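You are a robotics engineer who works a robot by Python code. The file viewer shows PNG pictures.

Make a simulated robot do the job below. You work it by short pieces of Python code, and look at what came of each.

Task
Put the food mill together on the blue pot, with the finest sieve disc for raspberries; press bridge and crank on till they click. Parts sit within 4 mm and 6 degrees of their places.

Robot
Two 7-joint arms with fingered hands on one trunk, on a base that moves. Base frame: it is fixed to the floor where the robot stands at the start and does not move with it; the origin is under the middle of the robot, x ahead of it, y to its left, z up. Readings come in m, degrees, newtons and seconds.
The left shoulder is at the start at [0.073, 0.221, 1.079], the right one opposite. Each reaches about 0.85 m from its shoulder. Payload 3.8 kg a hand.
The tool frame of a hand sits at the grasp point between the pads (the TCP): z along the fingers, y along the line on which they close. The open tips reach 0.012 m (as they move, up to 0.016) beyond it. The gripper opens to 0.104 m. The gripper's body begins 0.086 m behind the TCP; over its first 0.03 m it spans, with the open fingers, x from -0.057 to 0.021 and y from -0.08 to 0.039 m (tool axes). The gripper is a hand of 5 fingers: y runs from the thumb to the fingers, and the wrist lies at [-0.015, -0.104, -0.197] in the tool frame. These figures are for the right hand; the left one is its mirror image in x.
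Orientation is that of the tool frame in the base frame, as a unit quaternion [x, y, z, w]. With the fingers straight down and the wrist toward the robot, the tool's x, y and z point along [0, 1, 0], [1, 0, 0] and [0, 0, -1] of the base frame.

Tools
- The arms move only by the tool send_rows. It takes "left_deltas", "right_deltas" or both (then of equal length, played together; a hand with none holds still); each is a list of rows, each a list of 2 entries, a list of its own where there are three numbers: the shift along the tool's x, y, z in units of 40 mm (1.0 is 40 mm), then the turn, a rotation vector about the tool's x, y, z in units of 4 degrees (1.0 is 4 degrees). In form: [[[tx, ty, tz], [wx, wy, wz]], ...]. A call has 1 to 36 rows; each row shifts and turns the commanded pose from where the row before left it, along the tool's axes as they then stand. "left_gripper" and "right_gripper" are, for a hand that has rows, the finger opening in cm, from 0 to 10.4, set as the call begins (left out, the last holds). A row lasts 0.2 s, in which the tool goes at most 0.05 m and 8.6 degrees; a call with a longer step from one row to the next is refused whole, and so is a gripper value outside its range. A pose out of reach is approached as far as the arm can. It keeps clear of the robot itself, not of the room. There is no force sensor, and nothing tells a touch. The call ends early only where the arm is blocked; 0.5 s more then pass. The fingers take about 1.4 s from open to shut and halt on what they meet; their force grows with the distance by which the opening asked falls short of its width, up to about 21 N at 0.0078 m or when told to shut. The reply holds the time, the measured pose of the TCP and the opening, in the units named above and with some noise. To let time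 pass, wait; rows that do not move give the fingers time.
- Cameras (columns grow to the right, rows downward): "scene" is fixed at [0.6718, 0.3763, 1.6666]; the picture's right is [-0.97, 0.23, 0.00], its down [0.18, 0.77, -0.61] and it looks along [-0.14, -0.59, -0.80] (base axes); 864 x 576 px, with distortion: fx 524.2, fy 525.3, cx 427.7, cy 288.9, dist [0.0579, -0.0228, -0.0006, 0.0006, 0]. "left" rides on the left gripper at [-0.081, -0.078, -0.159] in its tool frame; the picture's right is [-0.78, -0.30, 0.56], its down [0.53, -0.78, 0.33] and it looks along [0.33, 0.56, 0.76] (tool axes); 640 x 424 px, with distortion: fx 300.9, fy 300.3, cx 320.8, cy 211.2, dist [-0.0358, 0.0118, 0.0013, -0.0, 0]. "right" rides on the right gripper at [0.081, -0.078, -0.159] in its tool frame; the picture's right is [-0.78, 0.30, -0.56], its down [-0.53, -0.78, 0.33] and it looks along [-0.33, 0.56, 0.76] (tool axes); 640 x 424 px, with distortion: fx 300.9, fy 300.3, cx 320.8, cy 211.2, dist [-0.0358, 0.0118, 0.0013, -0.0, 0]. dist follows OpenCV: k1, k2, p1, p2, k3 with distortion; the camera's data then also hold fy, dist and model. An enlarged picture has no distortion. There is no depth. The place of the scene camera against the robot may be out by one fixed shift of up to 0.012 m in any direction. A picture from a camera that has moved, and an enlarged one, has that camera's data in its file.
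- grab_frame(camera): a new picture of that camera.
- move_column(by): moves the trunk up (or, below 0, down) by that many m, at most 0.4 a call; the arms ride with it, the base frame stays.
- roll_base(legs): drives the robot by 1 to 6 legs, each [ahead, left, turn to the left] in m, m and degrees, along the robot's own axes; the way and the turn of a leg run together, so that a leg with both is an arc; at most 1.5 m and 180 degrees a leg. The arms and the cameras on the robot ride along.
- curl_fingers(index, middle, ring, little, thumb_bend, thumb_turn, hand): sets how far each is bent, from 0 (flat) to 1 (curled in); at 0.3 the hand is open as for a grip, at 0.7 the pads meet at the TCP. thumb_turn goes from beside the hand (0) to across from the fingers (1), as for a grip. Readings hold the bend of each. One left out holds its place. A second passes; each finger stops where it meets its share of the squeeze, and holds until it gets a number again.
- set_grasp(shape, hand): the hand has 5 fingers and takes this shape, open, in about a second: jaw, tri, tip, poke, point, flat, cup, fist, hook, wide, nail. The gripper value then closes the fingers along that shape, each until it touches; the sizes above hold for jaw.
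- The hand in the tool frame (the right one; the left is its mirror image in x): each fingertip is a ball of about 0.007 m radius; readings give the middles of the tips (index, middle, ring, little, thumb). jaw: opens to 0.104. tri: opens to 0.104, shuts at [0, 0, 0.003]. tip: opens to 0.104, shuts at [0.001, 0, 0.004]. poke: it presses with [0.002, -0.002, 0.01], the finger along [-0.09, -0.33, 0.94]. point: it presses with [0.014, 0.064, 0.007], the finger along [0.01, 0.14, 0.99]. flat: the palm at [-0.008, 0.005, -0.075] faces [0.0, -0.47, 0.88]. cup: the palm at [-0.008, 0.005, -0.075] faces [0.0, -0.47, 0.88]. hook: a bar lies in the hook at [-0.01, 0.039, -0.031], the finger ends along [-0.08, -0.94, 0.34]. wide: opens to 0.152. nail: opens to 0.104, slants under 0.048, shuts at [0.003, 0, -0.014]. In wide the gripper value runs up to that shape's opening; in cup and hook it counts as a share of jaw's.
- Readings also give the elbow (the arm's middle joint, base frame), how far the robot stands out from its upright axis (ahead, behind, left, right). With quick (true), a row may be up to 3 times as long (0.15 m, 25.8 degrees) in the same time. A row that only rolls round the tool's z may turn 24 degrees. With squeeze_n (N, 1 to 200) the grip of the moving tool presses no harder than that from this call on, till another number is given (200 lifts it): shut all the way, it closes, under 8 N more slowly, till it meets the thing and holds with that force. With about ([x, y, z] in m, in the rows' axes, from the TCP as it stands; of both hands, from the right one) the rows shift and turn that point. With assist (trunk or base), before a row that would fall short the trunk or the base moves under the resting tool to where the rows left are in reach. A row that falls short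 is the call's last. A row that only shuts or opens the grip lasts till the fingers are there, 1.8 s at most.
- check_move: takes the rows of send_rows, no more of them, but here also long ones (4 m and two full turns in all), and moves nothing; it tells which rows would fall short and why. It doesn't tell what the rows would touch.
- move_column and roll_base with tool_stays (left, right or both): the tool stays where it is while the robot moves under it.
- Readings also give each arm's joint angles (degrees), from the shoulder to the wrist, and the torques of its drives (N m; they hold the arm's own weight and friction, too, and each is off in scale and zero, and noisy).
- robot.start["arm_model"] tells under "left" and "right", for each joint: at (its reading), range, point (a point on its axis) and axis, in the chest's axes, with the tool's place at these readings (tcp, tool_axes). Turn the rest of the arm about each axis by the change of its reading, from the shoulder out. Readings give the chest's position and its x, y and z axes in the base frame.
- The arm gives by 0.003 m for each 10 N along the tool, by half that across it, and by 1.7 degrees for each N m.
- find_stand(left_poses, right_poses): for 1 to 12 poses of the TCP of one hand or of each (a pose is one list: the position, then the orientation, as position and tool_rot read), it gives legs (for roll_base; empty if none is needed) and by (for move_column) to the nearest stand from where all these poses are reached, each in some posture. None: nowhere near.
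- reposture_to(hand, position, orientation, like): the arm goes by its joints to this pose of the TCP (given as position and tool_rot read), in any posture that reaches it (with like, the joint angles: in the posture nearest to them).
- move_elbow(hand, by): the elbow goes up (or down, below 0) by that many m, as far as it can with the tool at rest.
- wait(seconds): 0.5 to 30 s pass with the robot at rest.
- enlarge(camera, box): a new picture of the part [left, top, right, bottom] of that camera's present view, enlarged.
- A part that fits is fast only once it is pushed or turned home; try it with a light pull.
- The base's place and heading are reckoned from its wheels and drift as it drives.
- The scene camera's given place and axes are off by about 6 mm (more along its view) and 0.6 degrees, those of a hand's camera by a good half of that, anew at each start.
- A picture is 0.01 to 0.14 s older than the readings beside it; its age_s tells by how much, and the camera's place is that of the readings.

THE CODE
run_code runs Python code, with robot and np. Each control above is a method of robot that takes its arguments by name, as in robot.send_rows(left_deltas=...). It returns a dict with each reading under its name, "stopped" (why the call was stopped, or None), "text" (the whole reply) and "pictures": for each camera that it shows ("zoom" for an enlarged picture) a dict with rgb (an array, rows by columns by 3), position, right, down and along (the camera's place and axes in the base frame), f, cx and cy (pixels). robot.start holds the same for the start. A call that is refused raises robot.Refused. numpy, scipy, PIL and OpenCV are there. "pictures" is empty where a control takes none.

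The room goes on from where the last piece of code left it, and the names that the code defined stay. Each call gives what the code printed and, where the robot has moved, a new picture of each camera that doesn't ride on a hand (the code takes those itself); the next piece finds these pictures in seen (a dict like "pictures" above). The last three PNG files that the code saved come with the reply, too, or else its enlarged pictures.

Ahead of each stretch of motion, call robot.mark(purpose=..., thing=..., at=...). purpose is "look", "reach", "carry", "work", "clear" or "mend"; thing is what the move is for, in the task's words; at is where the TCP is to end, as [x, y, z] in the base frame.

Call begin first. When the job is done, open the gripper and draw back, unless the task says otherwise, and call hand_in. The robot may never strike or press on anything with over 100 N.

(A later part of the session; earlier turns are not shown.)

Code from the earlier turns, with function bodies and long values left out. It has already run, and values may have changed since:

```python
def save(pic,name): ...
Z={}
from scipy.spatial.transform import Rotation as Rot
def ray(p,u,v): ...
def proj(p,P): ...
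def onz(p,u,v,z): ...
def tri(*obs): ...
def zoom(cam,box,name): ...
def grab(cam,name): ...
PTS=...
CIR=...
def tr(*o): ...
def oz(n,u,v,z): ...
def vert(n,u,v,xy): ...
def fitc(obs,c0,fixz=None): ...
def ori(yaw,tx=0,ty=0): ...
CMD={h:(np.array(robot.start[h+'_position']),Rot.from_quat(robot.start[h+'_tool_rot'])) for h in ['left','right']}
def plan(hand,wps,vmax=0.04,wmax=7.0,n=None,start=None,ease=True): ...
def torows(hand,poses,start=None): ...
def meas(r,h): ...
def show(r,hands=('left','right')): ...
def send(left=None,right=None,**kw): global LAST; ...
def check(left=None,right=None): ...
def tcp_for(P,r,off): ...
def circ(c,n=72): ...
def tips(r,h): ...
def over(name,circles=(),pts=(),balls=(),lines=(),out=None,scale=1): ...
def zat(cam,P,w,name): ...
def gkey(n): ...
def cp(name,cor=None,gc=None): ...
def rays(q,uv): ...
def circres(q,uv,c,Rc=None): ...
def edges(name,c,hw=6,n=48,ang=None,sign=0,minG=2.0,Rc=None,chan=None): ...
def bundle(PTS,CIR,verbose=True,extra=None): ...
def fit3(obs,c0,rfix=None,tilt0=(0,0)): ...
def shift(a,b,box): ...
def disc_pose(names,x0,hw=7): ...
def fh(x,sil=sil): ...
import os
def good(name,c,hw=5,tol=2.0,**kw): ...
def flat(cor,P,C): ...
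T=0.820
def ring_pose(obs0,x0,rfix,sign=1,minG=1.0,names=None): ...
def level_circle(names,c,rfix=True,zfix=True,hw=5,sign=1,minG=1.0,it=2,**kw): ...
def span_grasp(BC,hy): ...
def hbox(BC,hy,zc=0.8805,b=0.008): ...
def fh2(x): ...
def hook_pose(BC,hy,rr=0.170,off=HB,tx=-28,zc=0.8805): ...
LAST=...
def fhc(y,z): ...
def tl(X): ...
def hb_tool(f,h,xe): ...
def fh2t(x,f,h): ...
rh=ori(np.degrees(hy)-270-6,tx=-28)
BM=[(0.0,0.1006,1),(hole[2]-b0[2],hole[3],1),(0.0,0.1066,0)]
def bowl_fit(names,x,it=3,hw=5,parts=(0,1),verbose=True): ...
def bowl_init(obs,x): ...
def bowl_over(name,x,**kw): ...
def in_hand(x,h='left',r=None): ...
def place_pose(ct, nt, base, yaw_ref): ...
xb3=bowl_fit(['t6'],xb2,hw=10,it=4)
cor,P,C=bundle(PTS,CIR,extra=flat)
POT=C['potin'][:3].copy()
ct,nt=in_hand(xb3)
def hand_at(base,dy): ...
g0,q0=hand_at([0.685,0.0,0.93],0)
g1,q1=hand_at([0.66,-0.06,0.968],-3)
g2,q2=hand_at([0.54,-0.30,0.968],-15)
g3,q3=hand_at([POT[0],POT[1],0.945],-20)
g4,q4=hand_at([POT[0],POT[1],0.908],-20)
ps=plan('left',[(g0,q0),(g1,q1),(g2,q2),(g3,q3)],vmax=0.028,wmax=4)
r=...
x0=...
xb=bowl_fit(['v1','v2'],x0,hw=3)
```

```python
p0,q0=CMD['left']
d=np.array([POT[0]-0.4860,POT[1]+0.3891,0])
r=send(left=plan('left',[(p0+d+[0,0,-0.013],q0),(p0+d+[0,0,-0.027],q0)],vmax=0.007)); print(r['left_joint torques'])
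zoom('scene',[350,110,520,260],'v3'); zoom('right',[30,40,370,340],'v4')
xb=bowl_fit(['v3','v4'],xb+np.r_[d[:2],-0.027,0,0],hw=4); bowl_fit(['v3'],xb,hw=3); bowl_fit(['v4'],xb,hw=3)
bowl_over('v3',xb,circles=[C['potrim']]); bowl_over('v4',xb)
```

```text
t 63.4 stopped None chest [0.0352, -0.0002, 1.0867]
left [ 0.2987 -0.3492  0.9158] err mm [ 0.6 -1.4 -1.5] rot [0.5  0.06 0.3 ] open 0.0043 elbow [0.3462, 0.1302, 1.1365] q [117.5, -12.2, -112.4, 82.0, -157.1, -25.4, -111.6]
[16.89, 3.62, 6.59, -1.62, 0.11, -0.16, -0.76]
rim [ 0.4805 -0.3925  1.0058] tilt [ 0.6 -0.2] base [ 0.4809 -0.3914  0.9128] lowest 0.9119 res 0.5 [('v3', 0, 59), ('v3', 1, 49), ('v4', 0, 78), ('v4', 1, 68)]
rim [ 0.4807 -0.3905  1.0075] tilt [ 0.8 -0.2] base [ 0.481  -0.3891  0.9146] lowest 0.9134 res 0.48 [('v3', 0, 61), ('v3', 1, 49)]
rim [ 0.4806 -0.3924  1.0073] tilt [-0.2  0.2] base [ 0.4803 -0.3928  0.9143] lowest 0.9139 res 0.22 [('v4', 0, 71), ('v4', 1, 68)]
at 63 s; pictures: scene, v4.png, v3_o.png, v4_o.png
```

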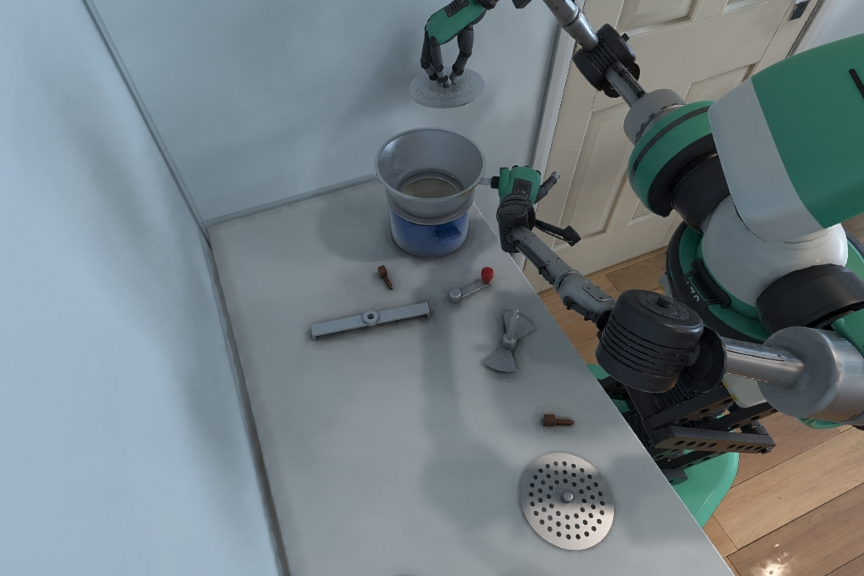

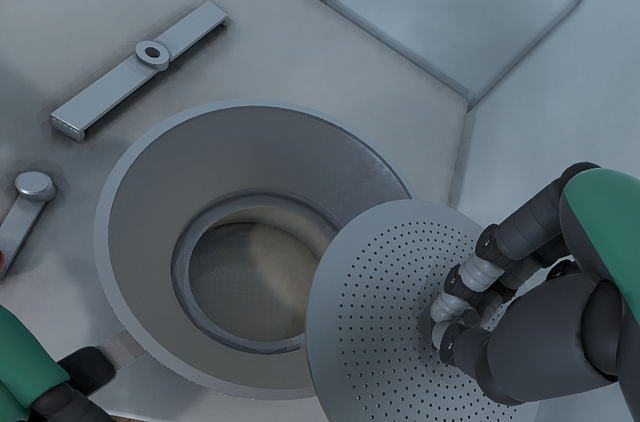

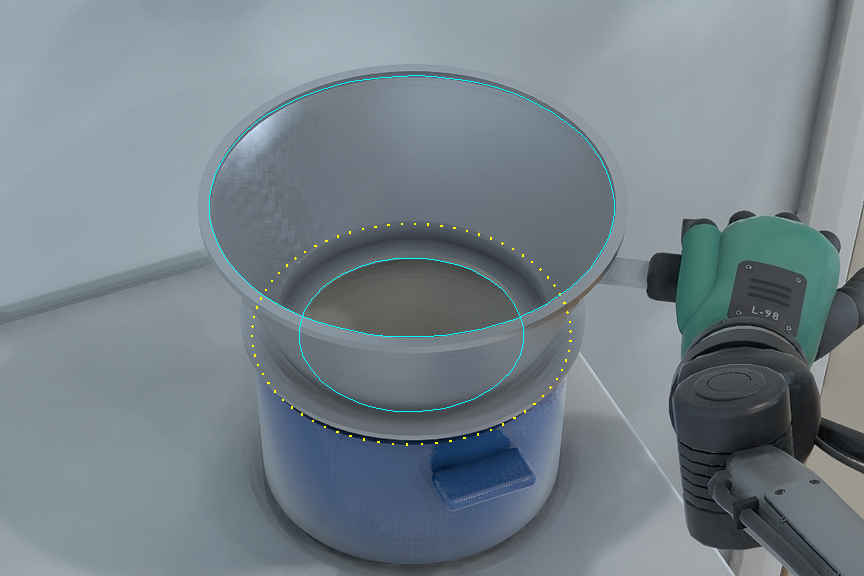

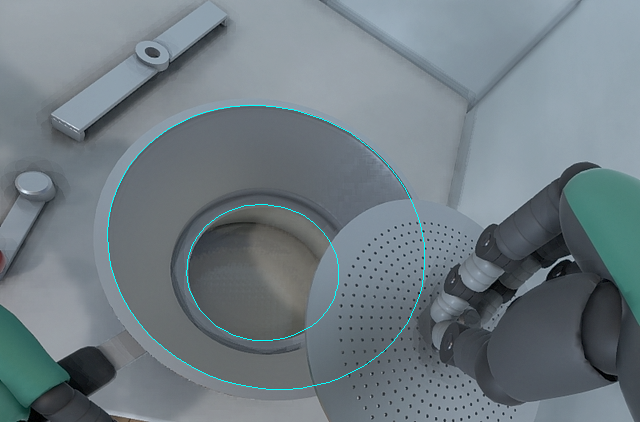

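```python
p0,q0=CMD['left']
r=send(left=plan('left',[(p0+[0,0,-0.007],q0)],vmax=0.003,ease=False)); print(r['left_joint torques'])
zoom('scene',[350,110,520,260],'v5'); zoom('right',[30,40,370,340],'v6')
xb=bowl_fit(['v5','v6'],xb+np.r_[0,0,-0.006,0,0],hw=4); bowl_fit(['v5'],xb,hw=3); bowl_fit(['v6'],xb,hw=3)
os.remove('v6.png'); zoom('scene',[385,190,481,254],'v7')
```

```text
t 64.5 stopped None chest [0.0352, -0.0002, 1.0867]
left [ 0.2992 -0.3501  0.9098] err mm [ 1.1 -2.3 -0.5] rot [0.39 0.12 0.4 ] open 0.0043 elbow [0.3482, 0.133, 1.1328] q [116.6, -12.4, -112.8, 81.5, -157.3, -25.4, -112.2]
[16.19, 3.01, 6.51, -1.71, 0.2, -0.17, -0.77]
rim [ 0.4813 -0.3927  0.9994] tilt [ 0.5 -0.1] base [ 0.4815 -0.3918  0.9064] lowest 0.9057 res 0.5 [('v5', 0, 59), ('v5', 1, 48), ('v6', 0, 77), ('v6', 1, 69)]
rim [ 0.4814 -0.3909  1.001 ] tilt [ 0.7 -0.1] base [ 0.4816 -0.3897  0.908 ] lowest 0.907 res 0.36 [('v5', 0, 61), ('v5', 1, 48)]
rim [ 0.4814 -0.3926  1.0009] tilt [-0.3  0.3] base [ 0.481  -0.3931  0.9079] lowest 0.9073 res 0.23 [('v6', 0, 76), ('v6', 1, 67)]
at 65 s; pictures: scene, v5.png, v7.png
```

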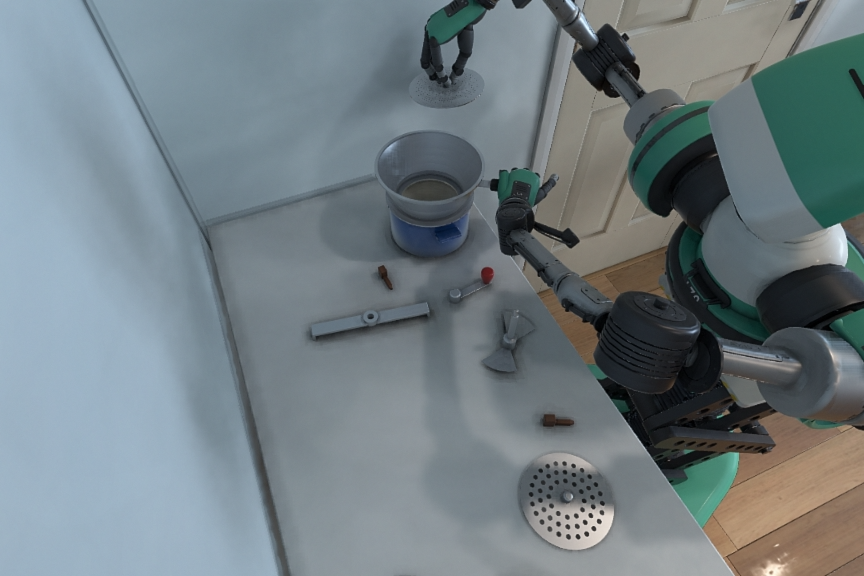

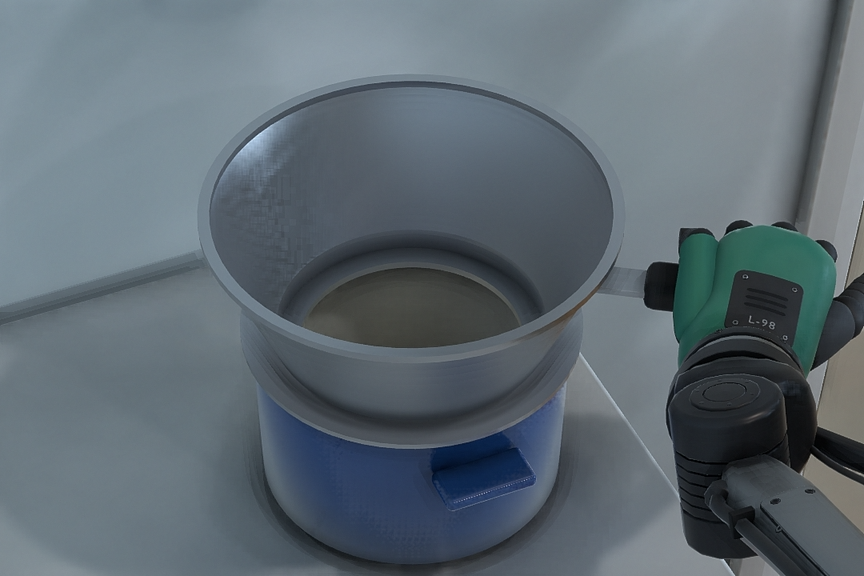

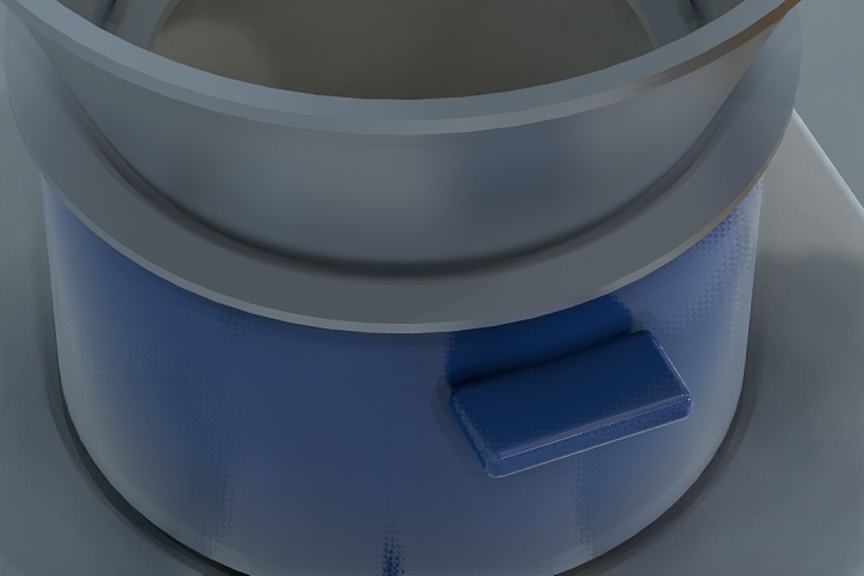

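```python
p0,q0=CMD['left']
r=send(left=plan('left',[(p0+[0,0.0005,-0.004],q0)],vmax=0.002,ease=False)); print(r['left_joint torques'])
zoom('scene',[350,110,520,260],'v5'); zoom('right',[30,40,370,340],'v6')
xb=bowl_fit(['v5','v6'],xb+np.r_[0,0,-0.002,0,0],hw=4); bowl_fit(['v5'],xb,hw=3); bowl_fit(['v6'],xb,hw=3)
os.remove('v6.png')
```

```text
t 65.5 stopped None chest [0.0351, -0.0001, 1.0867]
left [ 0.2975 -0.3479  0.9063] err mm [-0.6 -0.6  0. ] rot [ 0.47 -0.05  0.33] open 0.0043 elbow [0.3488, 0.1313, 1.1315] q [116.1, -12.4, -112.9, 81.7, -157.4, -25.0, -112.7]
[15.55, 3.64, 5.94, -0.77, 0.15, -0.17, -0.76]
rim [ 0.48   -0.3922  0.9976] tilt [ 0.5 -0.8] base [ 0.4812 -0.3913  0.9046] lowest 0.9034 res 0.49 [('v5', 0, 60), ('v5', 1, 51), ('v6', 0, 71), ('v6', 1, 68)]
rim [ 0.4801 -0.3903  0.9992] tilt [ 0.7 -0.7] base [ 0.4813 -0.3891  0.9062] lowest 0.9048 res 0.46 [('v5', 0, 61), ('v5', 1, 48)]
rim [ 0.4801 -0.3921  0.9991] tilt [-0.3 -0.4] base [ 0.4806 -0.3926  0.9061] lowest 0.9054 res 0.21 [('v6', 0, 76), ('v6', 1, 69)]
at 66 s; pictures: scene, v5.png
```

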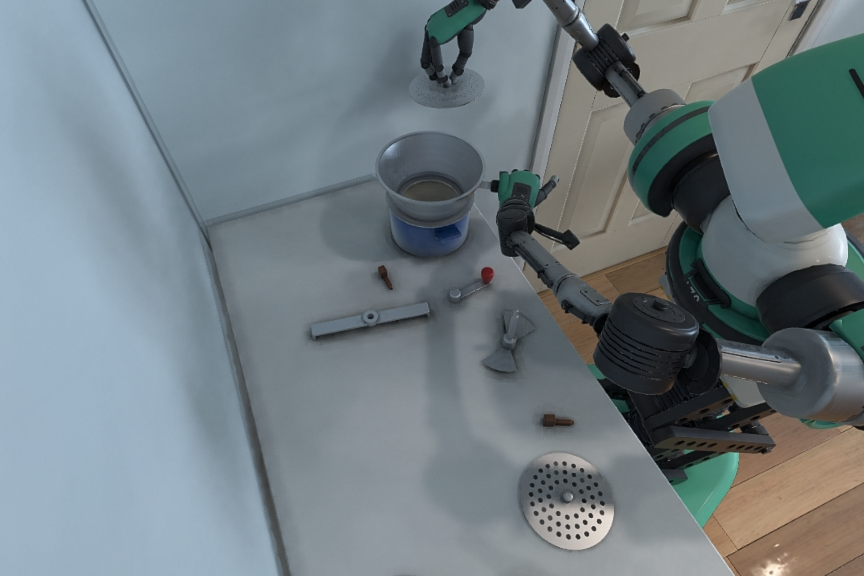

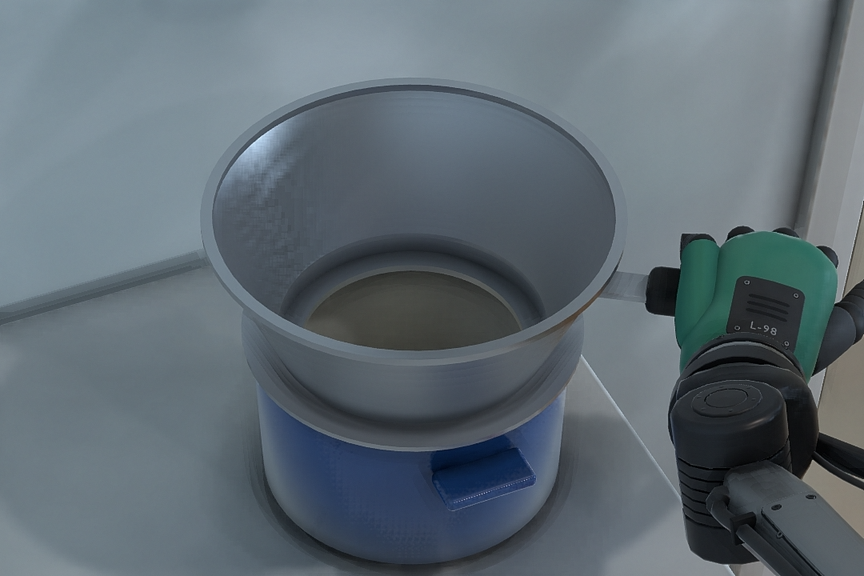

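```python
PARK=np.array([0.56,0.14,1.03]); rp=ori(-102,tx=-28)
robot.mark(purpose='clear',thing='food mill bowl',at=list(map(float,PARK)))
r=send(left=[CMD['left']],left_gripper=10.4); print(r['left_fingertips'],r['left_bend'],r['left_joint torques'],[fhc(t[1],t[2]) for t in r['left_fingertips']])
zoom('scene',[350,110,560,260],'v5'); zoom('right',[30,40,370,340],'v6')
xb=bowl_fit(['v5','v6'],xb,hw=5); bowl_fit(['v5'],xb,hw=3); bowl_fit(['v6'],xb,hw=3)
```

```text
t 66.6 stopped None chest [0.0347, 0.0002, 1.0868]
left [ 0.2977 -0.3488  0.9069] err mm [-0.4 -1.5  0.6] rot [0.04 0.13 0.17] open 0.0398 elbow [0.3503, 0.1335, 1.1321] q [115.7, -12.1, -112.6, 81.8, -157.4, -25.1, -113.0]
[[-0.0082, 0.0317, -0.0173], [0.0095, 0.0366, -0.0094], [0.0286, 0.0297, -0.0156], [0.0469, 0.0203, -0.0305], [-0.0499, 0.0483, -0.0422]] [0.61, 0.53, 0.59, 0.68, 0.76, 0.13] [14.51, 1.85, 5.12, -0.09, 0.23, -0.13, 0.09] [(0.0506, 0.0382), (0.0586, 0.0429), (0.0497, 0.0407), (0.0344, 0.032), (0.0535, 0.0085)]
rim [ 0.4803 -0.3929  0.9978] tilt [ 0.6 -0.9] base [ 0.4818 -0.3919  0.9048] lowest 0.9033 res 0.5 [('v5', 0, 59), ('v5', 1, 49), ('v6', 0, 75), ('v6', 1, 69)]
rim [ 0.4804 -0.3912  0.9993] tilt [ 0.8 -0.9] base [ 0.4818 -0.3898  0.9063] lowest 0.9047 res 0.47 [('v5', 0, 61), ('v5', 1, 49)]
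rim [ 0.4803 -0.3929  0.9993] tilt [-0.3 -0.5] base [ 0.4812 -0.3933  0.9063] lowest 0.9056 res 0.23 [('v6', 0, 76), ('v6', 1, 67)]
at 67 s; pictures: scene, v5.png, v6.png
```

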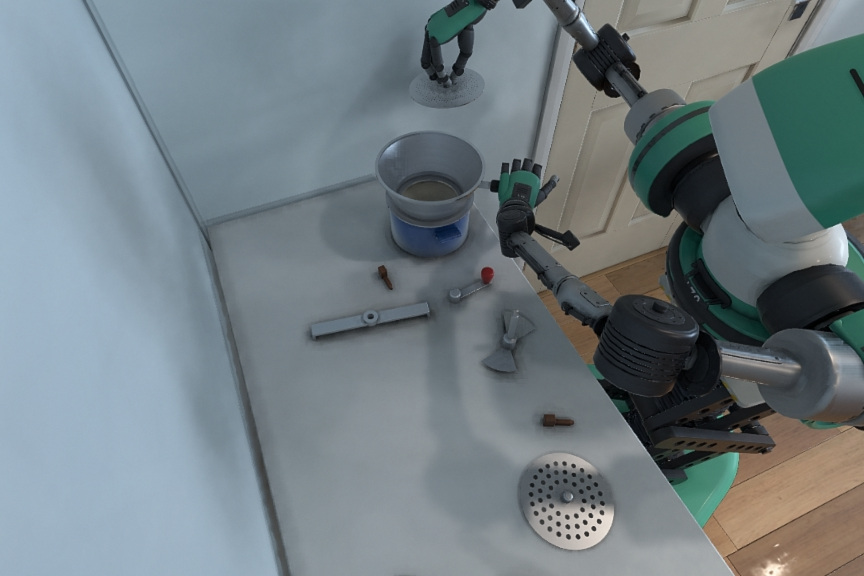

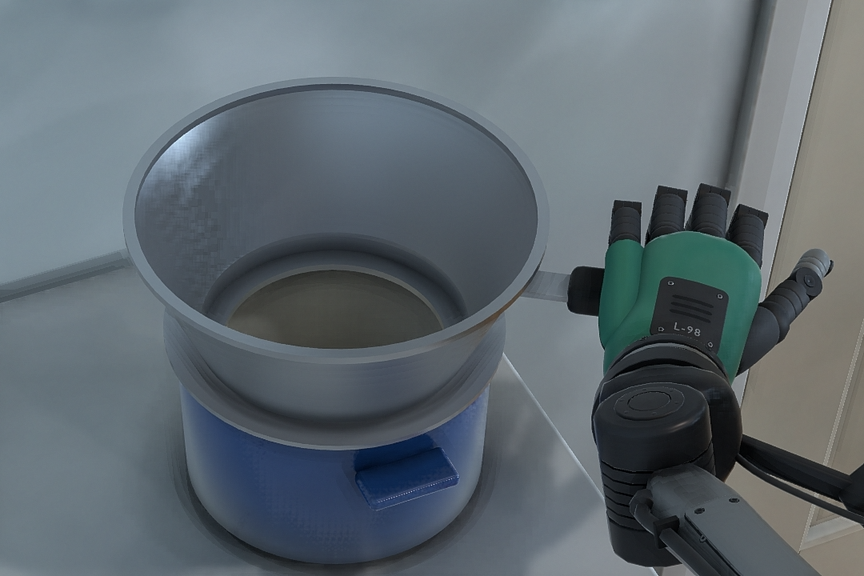

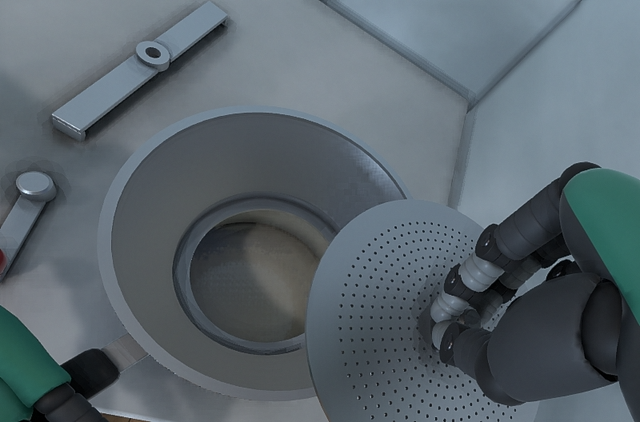

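```python
p0,q0=CMD['left']; f_=q0.apply([0,1,0]); f_[2]=0; f_/=np.linalg.norm(f_)
ps=plan('left',[(p0+f_*0.006+[0,0,0.03],q0),(p0+f_*0.006+[0,0,0.075],q0),([0.36,-0.20,1.02],ori(-112,tx=-31)),(PARK,rp)],vmax=0.04)
r=check(left=ps)
if 'every row is in reach' in r:
    r=send(left=ps)
grab('left','L8'); zoom('scene',[350,110,520,260],'v5'); zoom('right',[30,40,370,340],'v6')
xb=bowl_fit(['v5','v6'],xb,hw=5); bowl_fit(['v5'],xb,hw=3); bowl_fit(['v6'],xb,hw=3)
zat('left',np.r_[POT[:2],0.93],130,'v8'); bowl_over('v8',xb,circles=[C['potrim']]); os.remove('v8.png'); os.remove('v6.png')
```

```text
every row is in reach
left fingertips at the last pose, as now bent (base frame): [[0.548, 0.121, 1.059], [0.564, 0.11, 1.056], [0.583, 0.115, 1.058], [0.605, 0.125, 1.066], [0.506, 0.128, 1.089]]
t 70.8 stopped None chest [0.0348, -0.0001, 1.0886]
left [0.5583 0.1403 1.0304] err mm [-1.7  0.3  0.4] rot [0.07 0.03 0.27] open 0.04 elbow [0.2908, 0.3715, 1.2094] q [138.4, 34.5, -142.6, 66.0, -165.0, -83.4, -100.3]
rim [ 0.4812 -0.3939  0.998 ] tilt [-0.2 -0.2] base [ 0.4815 -0.3941  0.905 ] lowest 0.9047 res 0.47 [('v5', 0, 90), ('v5', 1, 48), ('v6', 0, 75), ('v6', 1, 67)]
rim [ 0.4812 -0.3928  0.9988] tilt [-0.1 -0.1] base [ 0.4813 -0.393   0.9058] lowest 0.9057 res 0.02 [('v5', 0, 90), ('v5', 1, 45)]
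rim [ 0.4812 -0.3942  0.9993] tilt [-0.2 -0.1] base [ 0.4813 -0.3945  0.9063] lowest 0.906 res 0.02 [('v6', 0, 74), ('v6', 1, 66)]
at 71 s; pictures: scene, L8.png, v5.png, v8_o.png
```

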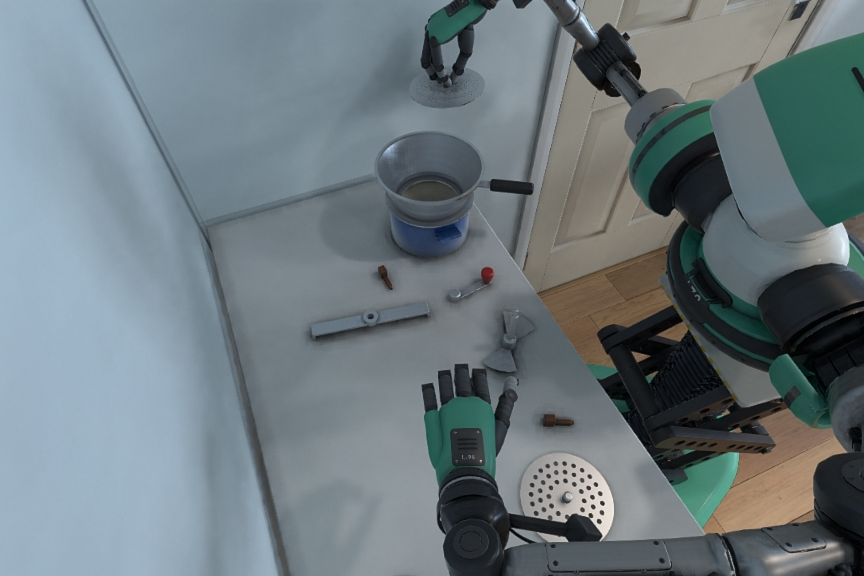

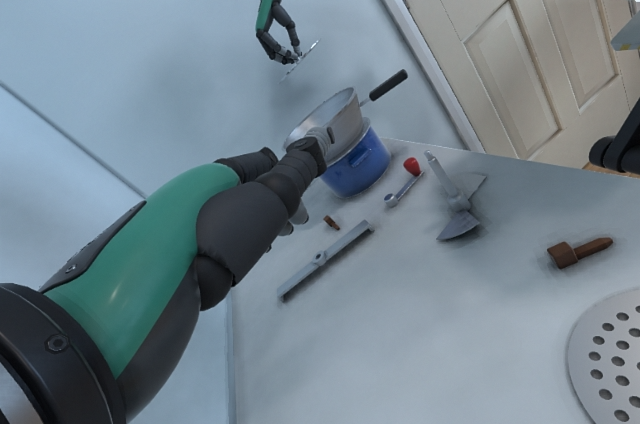

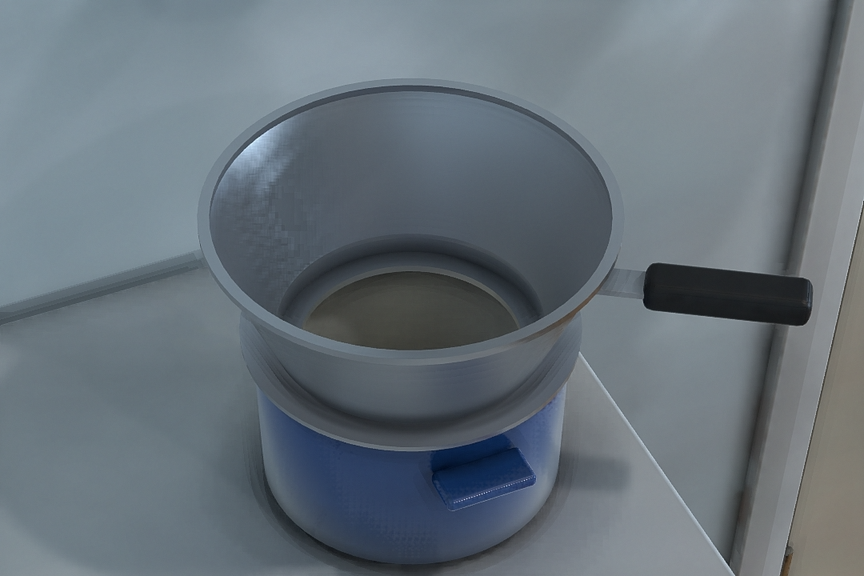

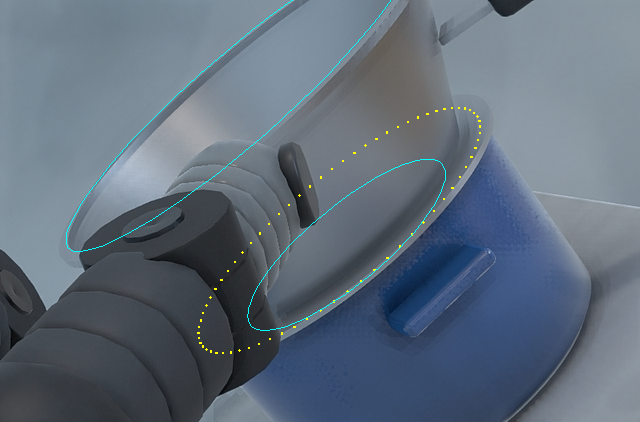

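```python
p,q=meas(LAST,'right'); dc=p+q.apply([-0.0055,0,0.0168])
zoom('right',[170,150,430,410],'w1'); zat('scene',dc+[0,0,0.01],100,'w2'); zat('left',dc+[0,0,0.01],107,'w3')
xd=disc_pose(['w1','w2'],np.r_[dc,0.0702,np.radians([2,3])],hw=9)
Rc=Rot.from_rotvec([xd[4],xd[5],0]).as_matrix(); a=np.linspace(0,2*np.pi,73); ring=xd[:3]+xd[3]*np.c_[np.cos(a),np.sin(a),0*a]@Rc.T
for n in ['w1','w2','w3']: over(n,lines=[ring])
zoom('scene',[365,155,495,265],'u6'); print('pot shift px',shift('u3','u6',(380,380,700,560)),Z['u6']['f'])
os.remove('u6.png')
```

```text
circle [ 0.4295 -0.4726  1.1082  0.0703] tilt deg [2.5 4. ] sd [0.2 0.3 0.4 0.2] [0.3 0.3] rms 0.74
circle [ 0.4292 -0.4726  1.1091  0.0703] tilt deg [3.1 3.8] sd [0.2 0.2 0.4 0.1] [0.4 0.3] rms 0.4
circle [ 0.4293 -0.4727  1.1092  0.0702] tilt deg [3.  3.5] sd [0.2 0.2 0.3 0.1] [0.3 0.3] rms 0.35
in tool [-0.008   0.0006  0.0166] [-0.0575  0.0585 -0.9966] {'w1': 67, 'w2': 42}
pot shift px ((-0.02310989815572384, 0.019091188215355714), 0.9165320783191258) 2762.1
at 71 s; pictures: w1_o.png, w2_o.png, w3_o.png
```

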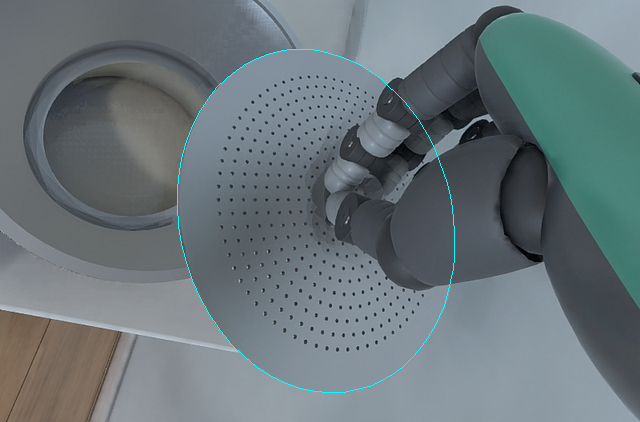

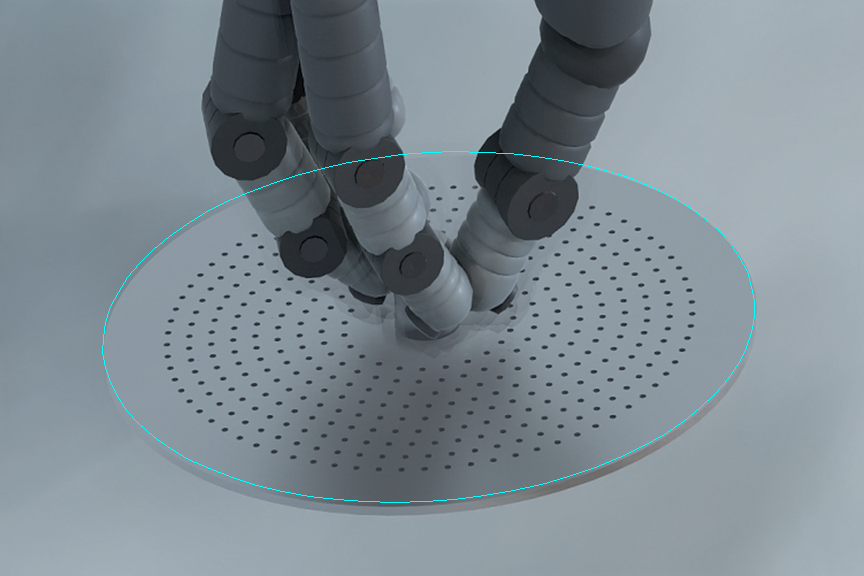

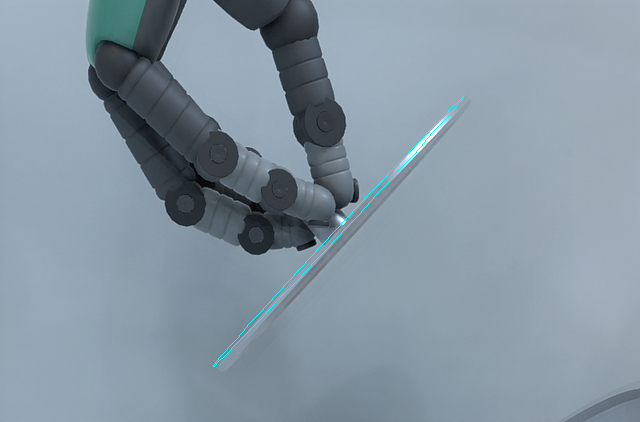

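```python
MC=np.array([0.4813,-0.3938]); RIM=0.9985; BASE=RIM-0.093
p,q=meas(LAST,'right'); dt=np.array([-0.0072,0.0004,0.0168]); dn=np.array([-0.055,0.058,-0.9968]); dn/=np.linalg.norm(dn)
g1,q1=place_pose(dt,dn,np.r_[MC,1.035],ori(0)); g2,_=place_pose(dt,dn,np.r_[MC,0.935],ori(0)); g3,_=place_pose(dt,dn,np.r_[MC,0.9135],ori(0))
ps=plan('right',[(g1,q1),(g2,q1)],vmax=0.025)
r=check(right=ps+plan('right',[(g3,q1)],start=ps[-1]))
if 'every row is in reach' in r:
    robot.mark(purpose='carry',thing='finest sieve disc',at=list(map(float,g3)))
    r=send(right=ps); print(r['right_fingertips'])
grab('right','R4'); zoom('right',[130,120,450,420],'x1'); zoom('scene',[365,115,495,235],'x2')
over('x1',circles=[np.r_[MC,0.935,0.0702],np.r_[MC,RIM,0.1006],np.r_[MC,BASE+0.015,0.072]]); over('x2',circles=[np.r_[MC,0.935,0.0702],np.r_[MC,RIM,0.1006]]); os.remove('x1.png'); os.remove('x2.png')
```

```text
every row is in reach
right fingertips at the last pose, as now bent (base frame): [[0.482, -0.381, 0.928], [0.491, -0.399, 0.928], [0.482, -0.413, 0.931], [0.482, -0.428, 0.945], [0.471, -0.387, 0.928]]
t 73.6 stopped None chest [0.0323, -0.0, 1.0888]
right [ 0.4805 -0.3853  0.9525] err mm [0.6 0.4 1.2] rot [-0.   -0.16 -0.08] open 0.0033 elbow [0.075, -0.5097, 1.0444] q [-18.7, 79.8, 46.9, 124.6, 70.1, -72.7, 27.3]
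[[0.0047, -0.0024, 0.0007], [-0.0117, 0.0106, 0.0046], [-0.027, 0.0018, 0.0007], [-0.0418, 0.0034, -0.0124], [-0.0006, -0.009, 0.0017]]
at 74 s; pictures: scene, R4.png, x1_o.png, x2_o.png
```

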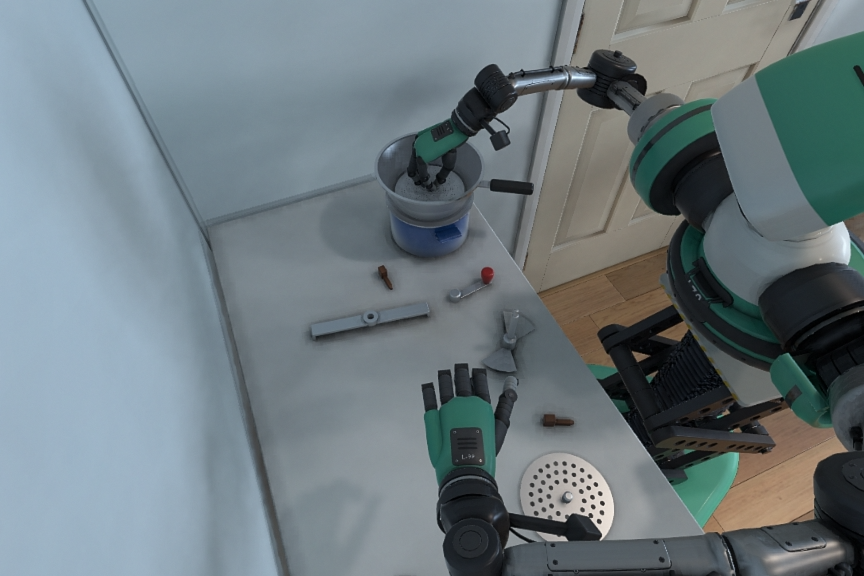

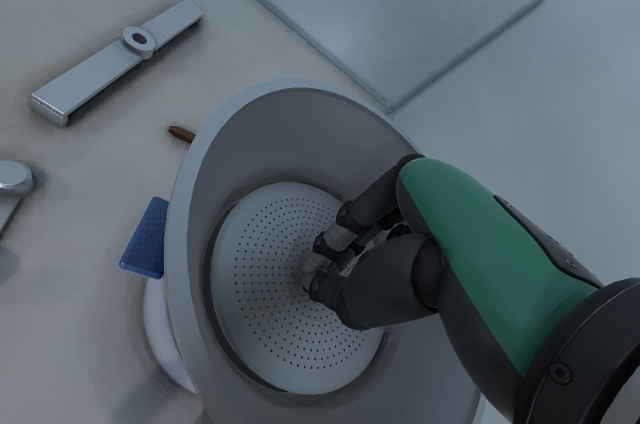

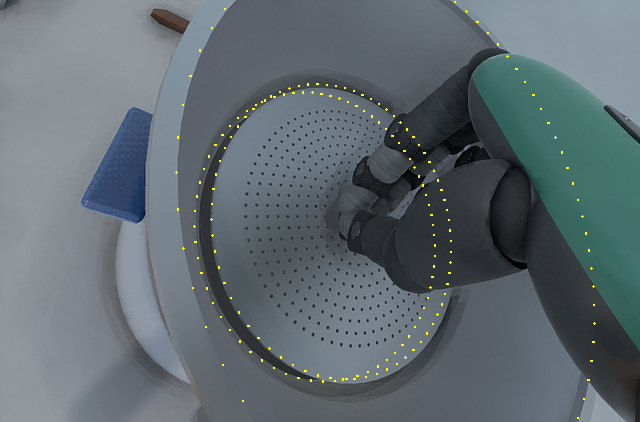

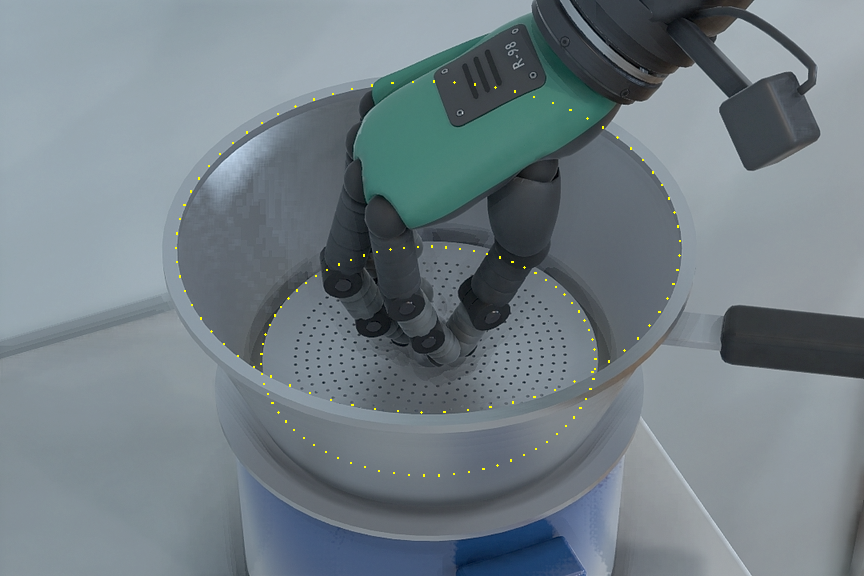

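```python
xd=disc_pose(['x1','x2'],np.r_[MC,0.9355,0.0702,0,0],hw=5)
cm=level_circle(['x1'],np.r_[MC,RIM,0.1006],sign=1)
d=np.r_[MC-xd[:2],0]; d=np.clip(d,-0.002,0.002); print(d)
p0,q0=CMD['right']; dz=0.9135-xd[2]
r=send(right=plan('right',[(p0+d+[0,0,dz*0.4],q0),(p0+d+[0,0,dz],q0)],vmax=0.006)); print(r['right_fingertips'])
zoom('right',[130,120,450,420],'x3'); zoom('scene',[365,115,495,235],'x4')
xd=disc_pose(['x3','x4'],np.r_[MC,0.9135,0.0702,0,0],hw=4)
```

```text
circle [ 0.4803 -0.3946  0.935   0.0702] tilt deg [-1.5  0.4] sd [0.2 0.3 0.4 0.1] [0.5 0.4] rms 0.5
circle [ 0.4803 -0.3945  0.9354  0.0702] tilt deg [-1.9  0.5] sd [0.2 0.3 0.4 0.1] [0.4 0.4] rms 0.21
circle [ 0.4803 -0.3945  0.9354  0.0702] tilt deg [-1.9  0.5] sd [0.2 0.3 0.4 0.1] [0.4 0.4] rms 0.18
in tool [-0.0082 -0.0013  0.0175] [-0.0214  0.0698 -0.9973] {'x1': 72, 'x2': 43}
level circle [ 0.4807 -0.3943  0.9985  0.1006] med res 0.27 {'x1': 24}
[0.001  0.0007 0.    ]
t 75.2 stopped None chest [0.0323, 0.0001, 1.0888]
right [ 0.4807 -0.3857  0.9303] err mm [-0.3 -0.7  0.9] rot [-0.   -0.16 -0.08] open 0.0031 elbow [0.0705, -0.5093, 1.0352] q [-20.0, 78.4, 44.6, 125.2, 67.3, -70.2, 27.6]
[[0.0047, -0.0024, 0.0007], [-0.0117, 0.0106, 0.0046], [-0.027, 0.0018, 0.0007], [-0.0418, 0.0034, -0.0124], [-0.0006, -0.009, 0.0017]]
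circle [ 0.4814 -0.3938  0.9143  0.0702] tilt deg [-0.6  0.7] sd [0.2 0.4 0.5 0.1] [0.4 0.4] rms 0.59
circle [ 0.4814 -0.3939  0.9142  0.0702] tilt deg [-0.8  0.7] sd [0.2 0.4 0.5 0.1] [0.4 0.4] rms 0.42
circle [ 0.4814 -0.394   0.914   0.0702] tilt deg [-1.   0.7] sd [0.2 0.4 0.5 0.1] [0.4 0.4] rms 0.42
in tool [-0.0073 -0.0003  0.0167] [-0.0384  0.0736 -0.9966] {'x3': 45, 'x4': 60}
at 75 s; pictures: scene, x3.png, x4.png
```

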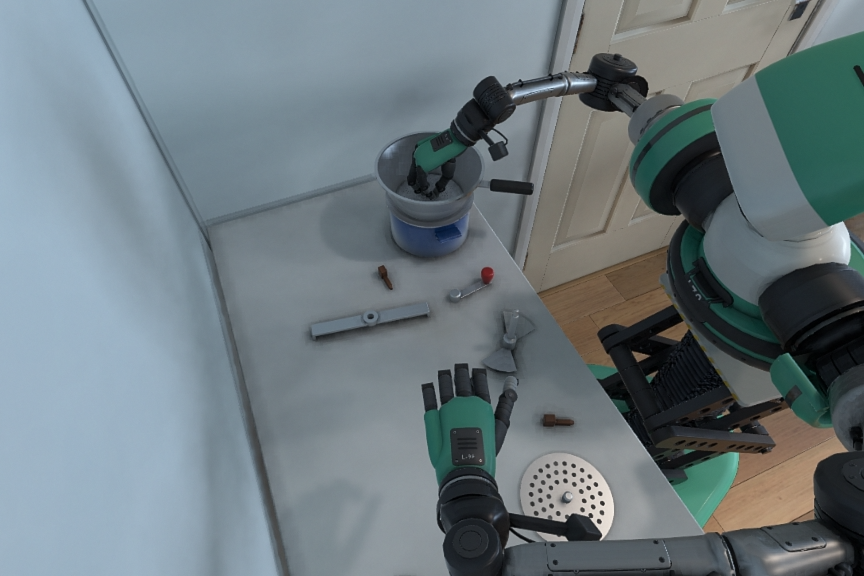

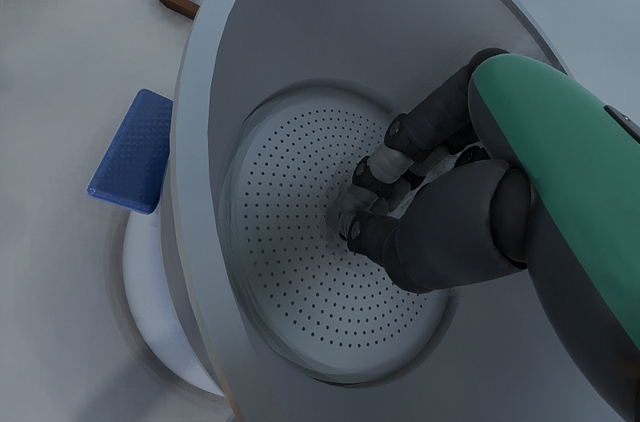

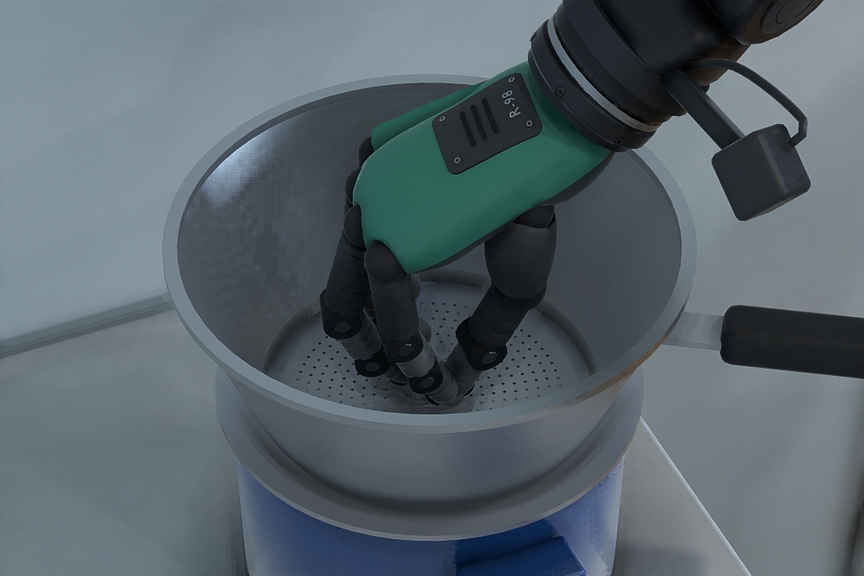

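```python
p0,q0=CMD['right']
r=send(right=[(p0+[0,0,-0.0015],q0)])
robot.mark(purpose='clear',thing='finest sieve disc',at=list(map(float,p0+[0,0,0.1])))
r=send(right=[CMD['right']],right_gripper=3.4); print(r['right_fingertips'])
zoom('right',[220,190,400,330],'x5'); zoom('scene',[395,150,467,210],'x6')
ROT=np.array([0.4073,-0.0708]); print((P['rA']+P['rC'])/2,(P['rB']+P['rD'])/2,P['rtop'])
sn=np.array([-0.03,0.05,-1]); sn/=np.linalg.norm(sn); st=np.array([-0.0026,0.0015,0.004])
Gr,qr=place_pose(st,sn,np.r_[ROT,T+0.066],ori(3))
ps=plan('right',[(p0+[0,0,0.06],q0),(p0+[-0.004,0.02,0.105],q0),([0.44,-0.24,1.04],qr),(Gr+[0,-0.004,0.10],qr),(Gr+[0,0,0.068],qr)],vmax=0.04)
r=check(right=ps+plan('right',[(Gr,qr)],start=ps[-1]))
if 'every row is in reach' in r and LAST['right_opening']>0.03:
    robot.mark(purpose='reach',thing='rotor',at=list(map(float,Gr)))
    r=send(right=ps); print(r['right_fingertips'])
    zoom('right',[170,170,430,400],'y1')
```

```text
t 75.8 stopped None chest [0.0355, 0.0008, 1.0872]
right [ 0.4811 -0.3857  0.9299] err mm [ 0.1 -0.7  2. ] rot [-0.09 -0.08 -0.08] open 0.0029 elbow [0.0669, -0.5122, 1.0437] q [-25.8, 79.5, 50.2, 125.3, 68.1, -69.1, 28.3]
t 77.2 stopped None chest [0.0353, 0.0008, 1.0873]
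right [ 0.481  -0.3857  0.9301] err mm [ 0.  -0.7  2.2] rot [ 0.   -0.17 -0.24] open 0.0327 elbow [0.0669, -0.5122, 1.0437] q [-25.8, 79.5, 50.1, 125.3, 68.1, -69.1, 28.3]
[[0.0059, 0.0245, 0.0039], [-0.012, 0.0237, 0.0042], [-0.0278, 0.0241, 0.0012], [-0.042, 0.0262, -0.0119], [0.0003, -0.0251, 0.0029]]
[ 0.4075 -0.0704  0.8216] [ 0.4072 -0.0709  0.8374] [ 0.4069 -0.0718  0.9316]
every row is in reach
right fingertips at the last pose, as now bent (base frame): [[0.43, -0.062, 0.887], [0.43, -0.08, 0.888], [0.431, -0.096, 0.892], [0.433, -0.109, 0.905], [0.381, -0.07, 0.886]]
t 80.5 stopped None chest [0.037, -0.0003, 1.0844]
right [ 0.407  -0.067   0.9587] err mm [1.5 1.2 0.9] rot [-0.22 -0.1   0.16] open 0.0328 elbow [0.236, -0.3898, 1.2507] q [-26.0, 139.8, 61.9, 140.4, 78.8, -69.8, 96.6]
[[0.0048, 0.0245, 0.0036], [-0.012, 0.0237, 0.0042], [-0.0276, 0.025, 0.0001], [-0.0421, 0.027, -0.0118], [0.0003, -0.0251, 0.0029]]
at 81 s; pictures: scene, x5.png, x6.png, y1.png
```

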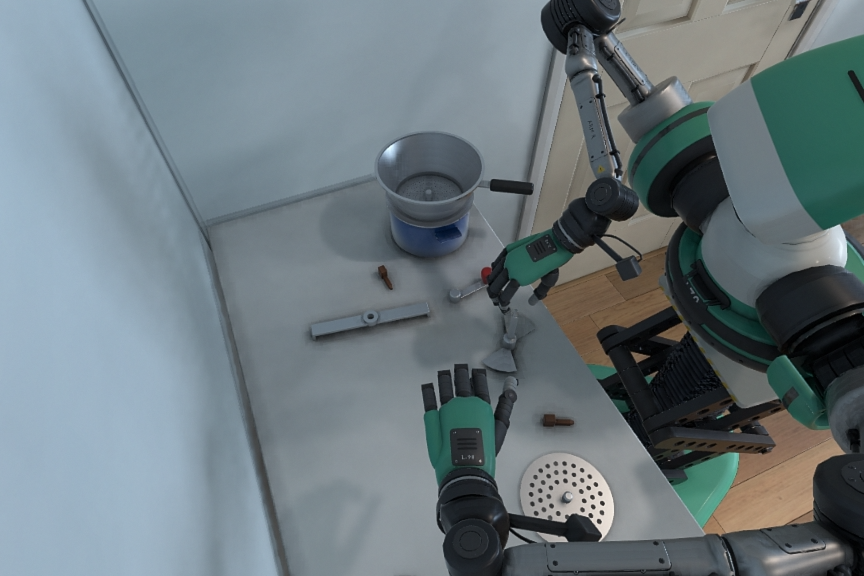

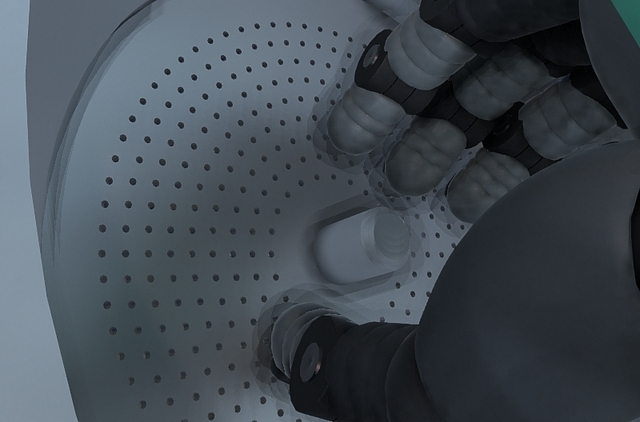

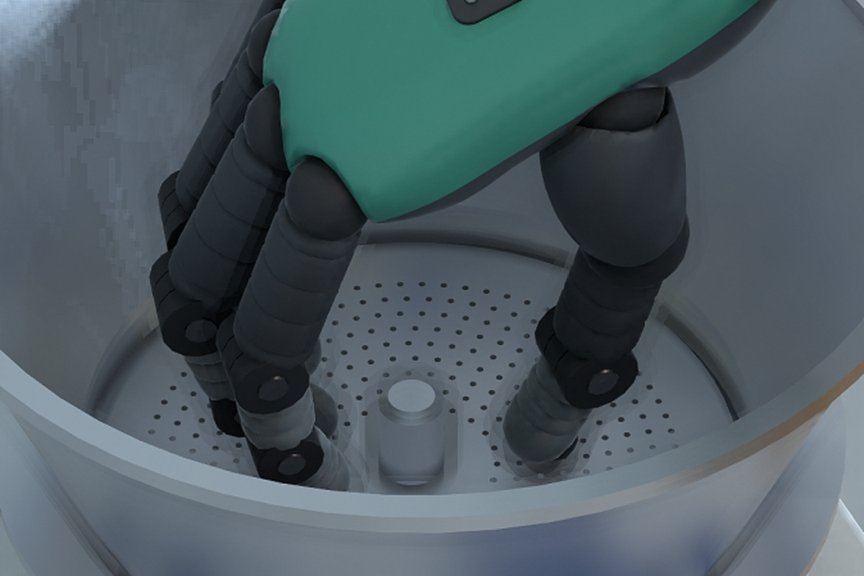

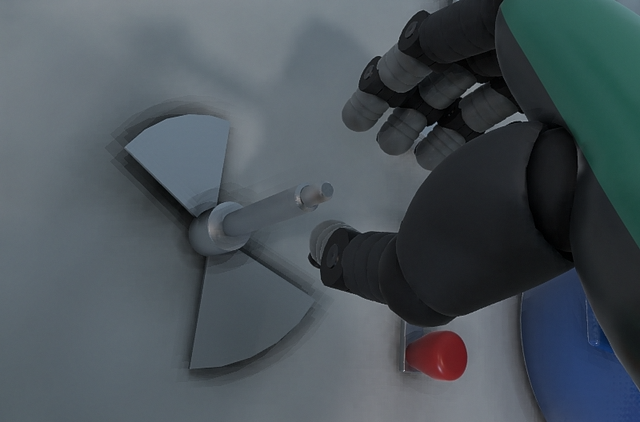

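```python
zoom('right',[225,245,332,316],'y2'); zoom('scene',[395,160,467,208],'y3'); zat('left',np.r_[ROT,0.89],120,'y4')
PTS['rtop']+=[('y1',327,190)]; PTS['rA']+=[('y1',229,122)]; PTS['rD']+=[('y1',124,149)]; PTS['rC']+=[('y1',191,369)]; PTS['rB']+=[('y1',314,298)]
PTS['pin2']=[('x5',393,237),('x6',411,395)]
cor,P,C=bundle(PTS,CIR,extra=flat)
ROT=((P['rA']+P['rC'])[:2]/2+(P['rB']+P['rD'])[:2]/2+P['rtop'][:2]*2)/4; print(ROT)
cs=[np.r_[ROT,T+z,rr] for z,rr in [(0.112,0.003),(0.097,0.0065),(0.027,0.013),(0,0.013)]]
over('y2',circles=cs); over('y4',circles=cs,balls=tips(LAST,'right')); over('y3',pts=[P['pin2']])
```

```text
rms 0.2782201363387099 big []
scene [-0.2  -0.05  0.22] [ 4.8  9.6 -7. ]
left [ 0.07  0.05 -0.08] [ 4.  -1.7 -1.4]
right [-0.01 -0.12  0.22] [-0.6  0.6  2.2]
bhub [ 0.6473 -0.1776  0.8451] [0.5 0.4 0.9]
bFR [ 0.759  -0.1896  0.8385] [0.6 0.5 0.8]
bFL [ 0.7594 -0.166   0.8381] [0.6 0.5 0.8]
bNR [ 0.5366 -0.189   0.8383] [0.4 0.4 0.8]
bNL [ 0.5361 -0.1659  0.8383] [0.5 0.5 0.8]
pin [ 0.7542 -0.3482  0.8413] [0.4 0.5 0.8]
chub [ 0.4761 -0.1982  0.8385] [0.3 0.4 0.7]
rA [ 0.4675 -0.0494  0.8214] [0.4 0.4 0.8]
rB [ 0.3986 -0.1337  0.838 ] [0.5 0.5 0.9]
rtop [ 0.4071 -0.0713  0.932 ] [0.5 0.7 0.7]
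rC [ 0.3469 -0.0928  0.8209] [0.5 0.9 1.1]
rD [ 0.4159 -0.0082  0.8366] [0.5 0.7 1. ]
pin2 [ 0.4827 -0.3932  0.9323] [0.7 1.1 1.3]
disc [ 0.7543 -0.3484  0.8228  0.0704] [0.3 0.4 0.7 0.1]
bowlrim [0.6987 0.0101 0.9127 0.1069] [0.4 0.4 0.7 0.3]
potrim [ 0.4809 -0.3915  0.9194  0.0845] [0.4 0.5 0.7 0.3]
bowlin [0.6989 0.0102 0.913  0.1007] [0.3 0.3 0.6 0.2]
potin [ 0.481  -0.3916  0.9195  0.0799] [0.4 0.5 0.6 0.1]
[ 0.4072 -0.0712]
at 81 s; pictures: y2_o.png, y4_o.png, y3_o.png
```

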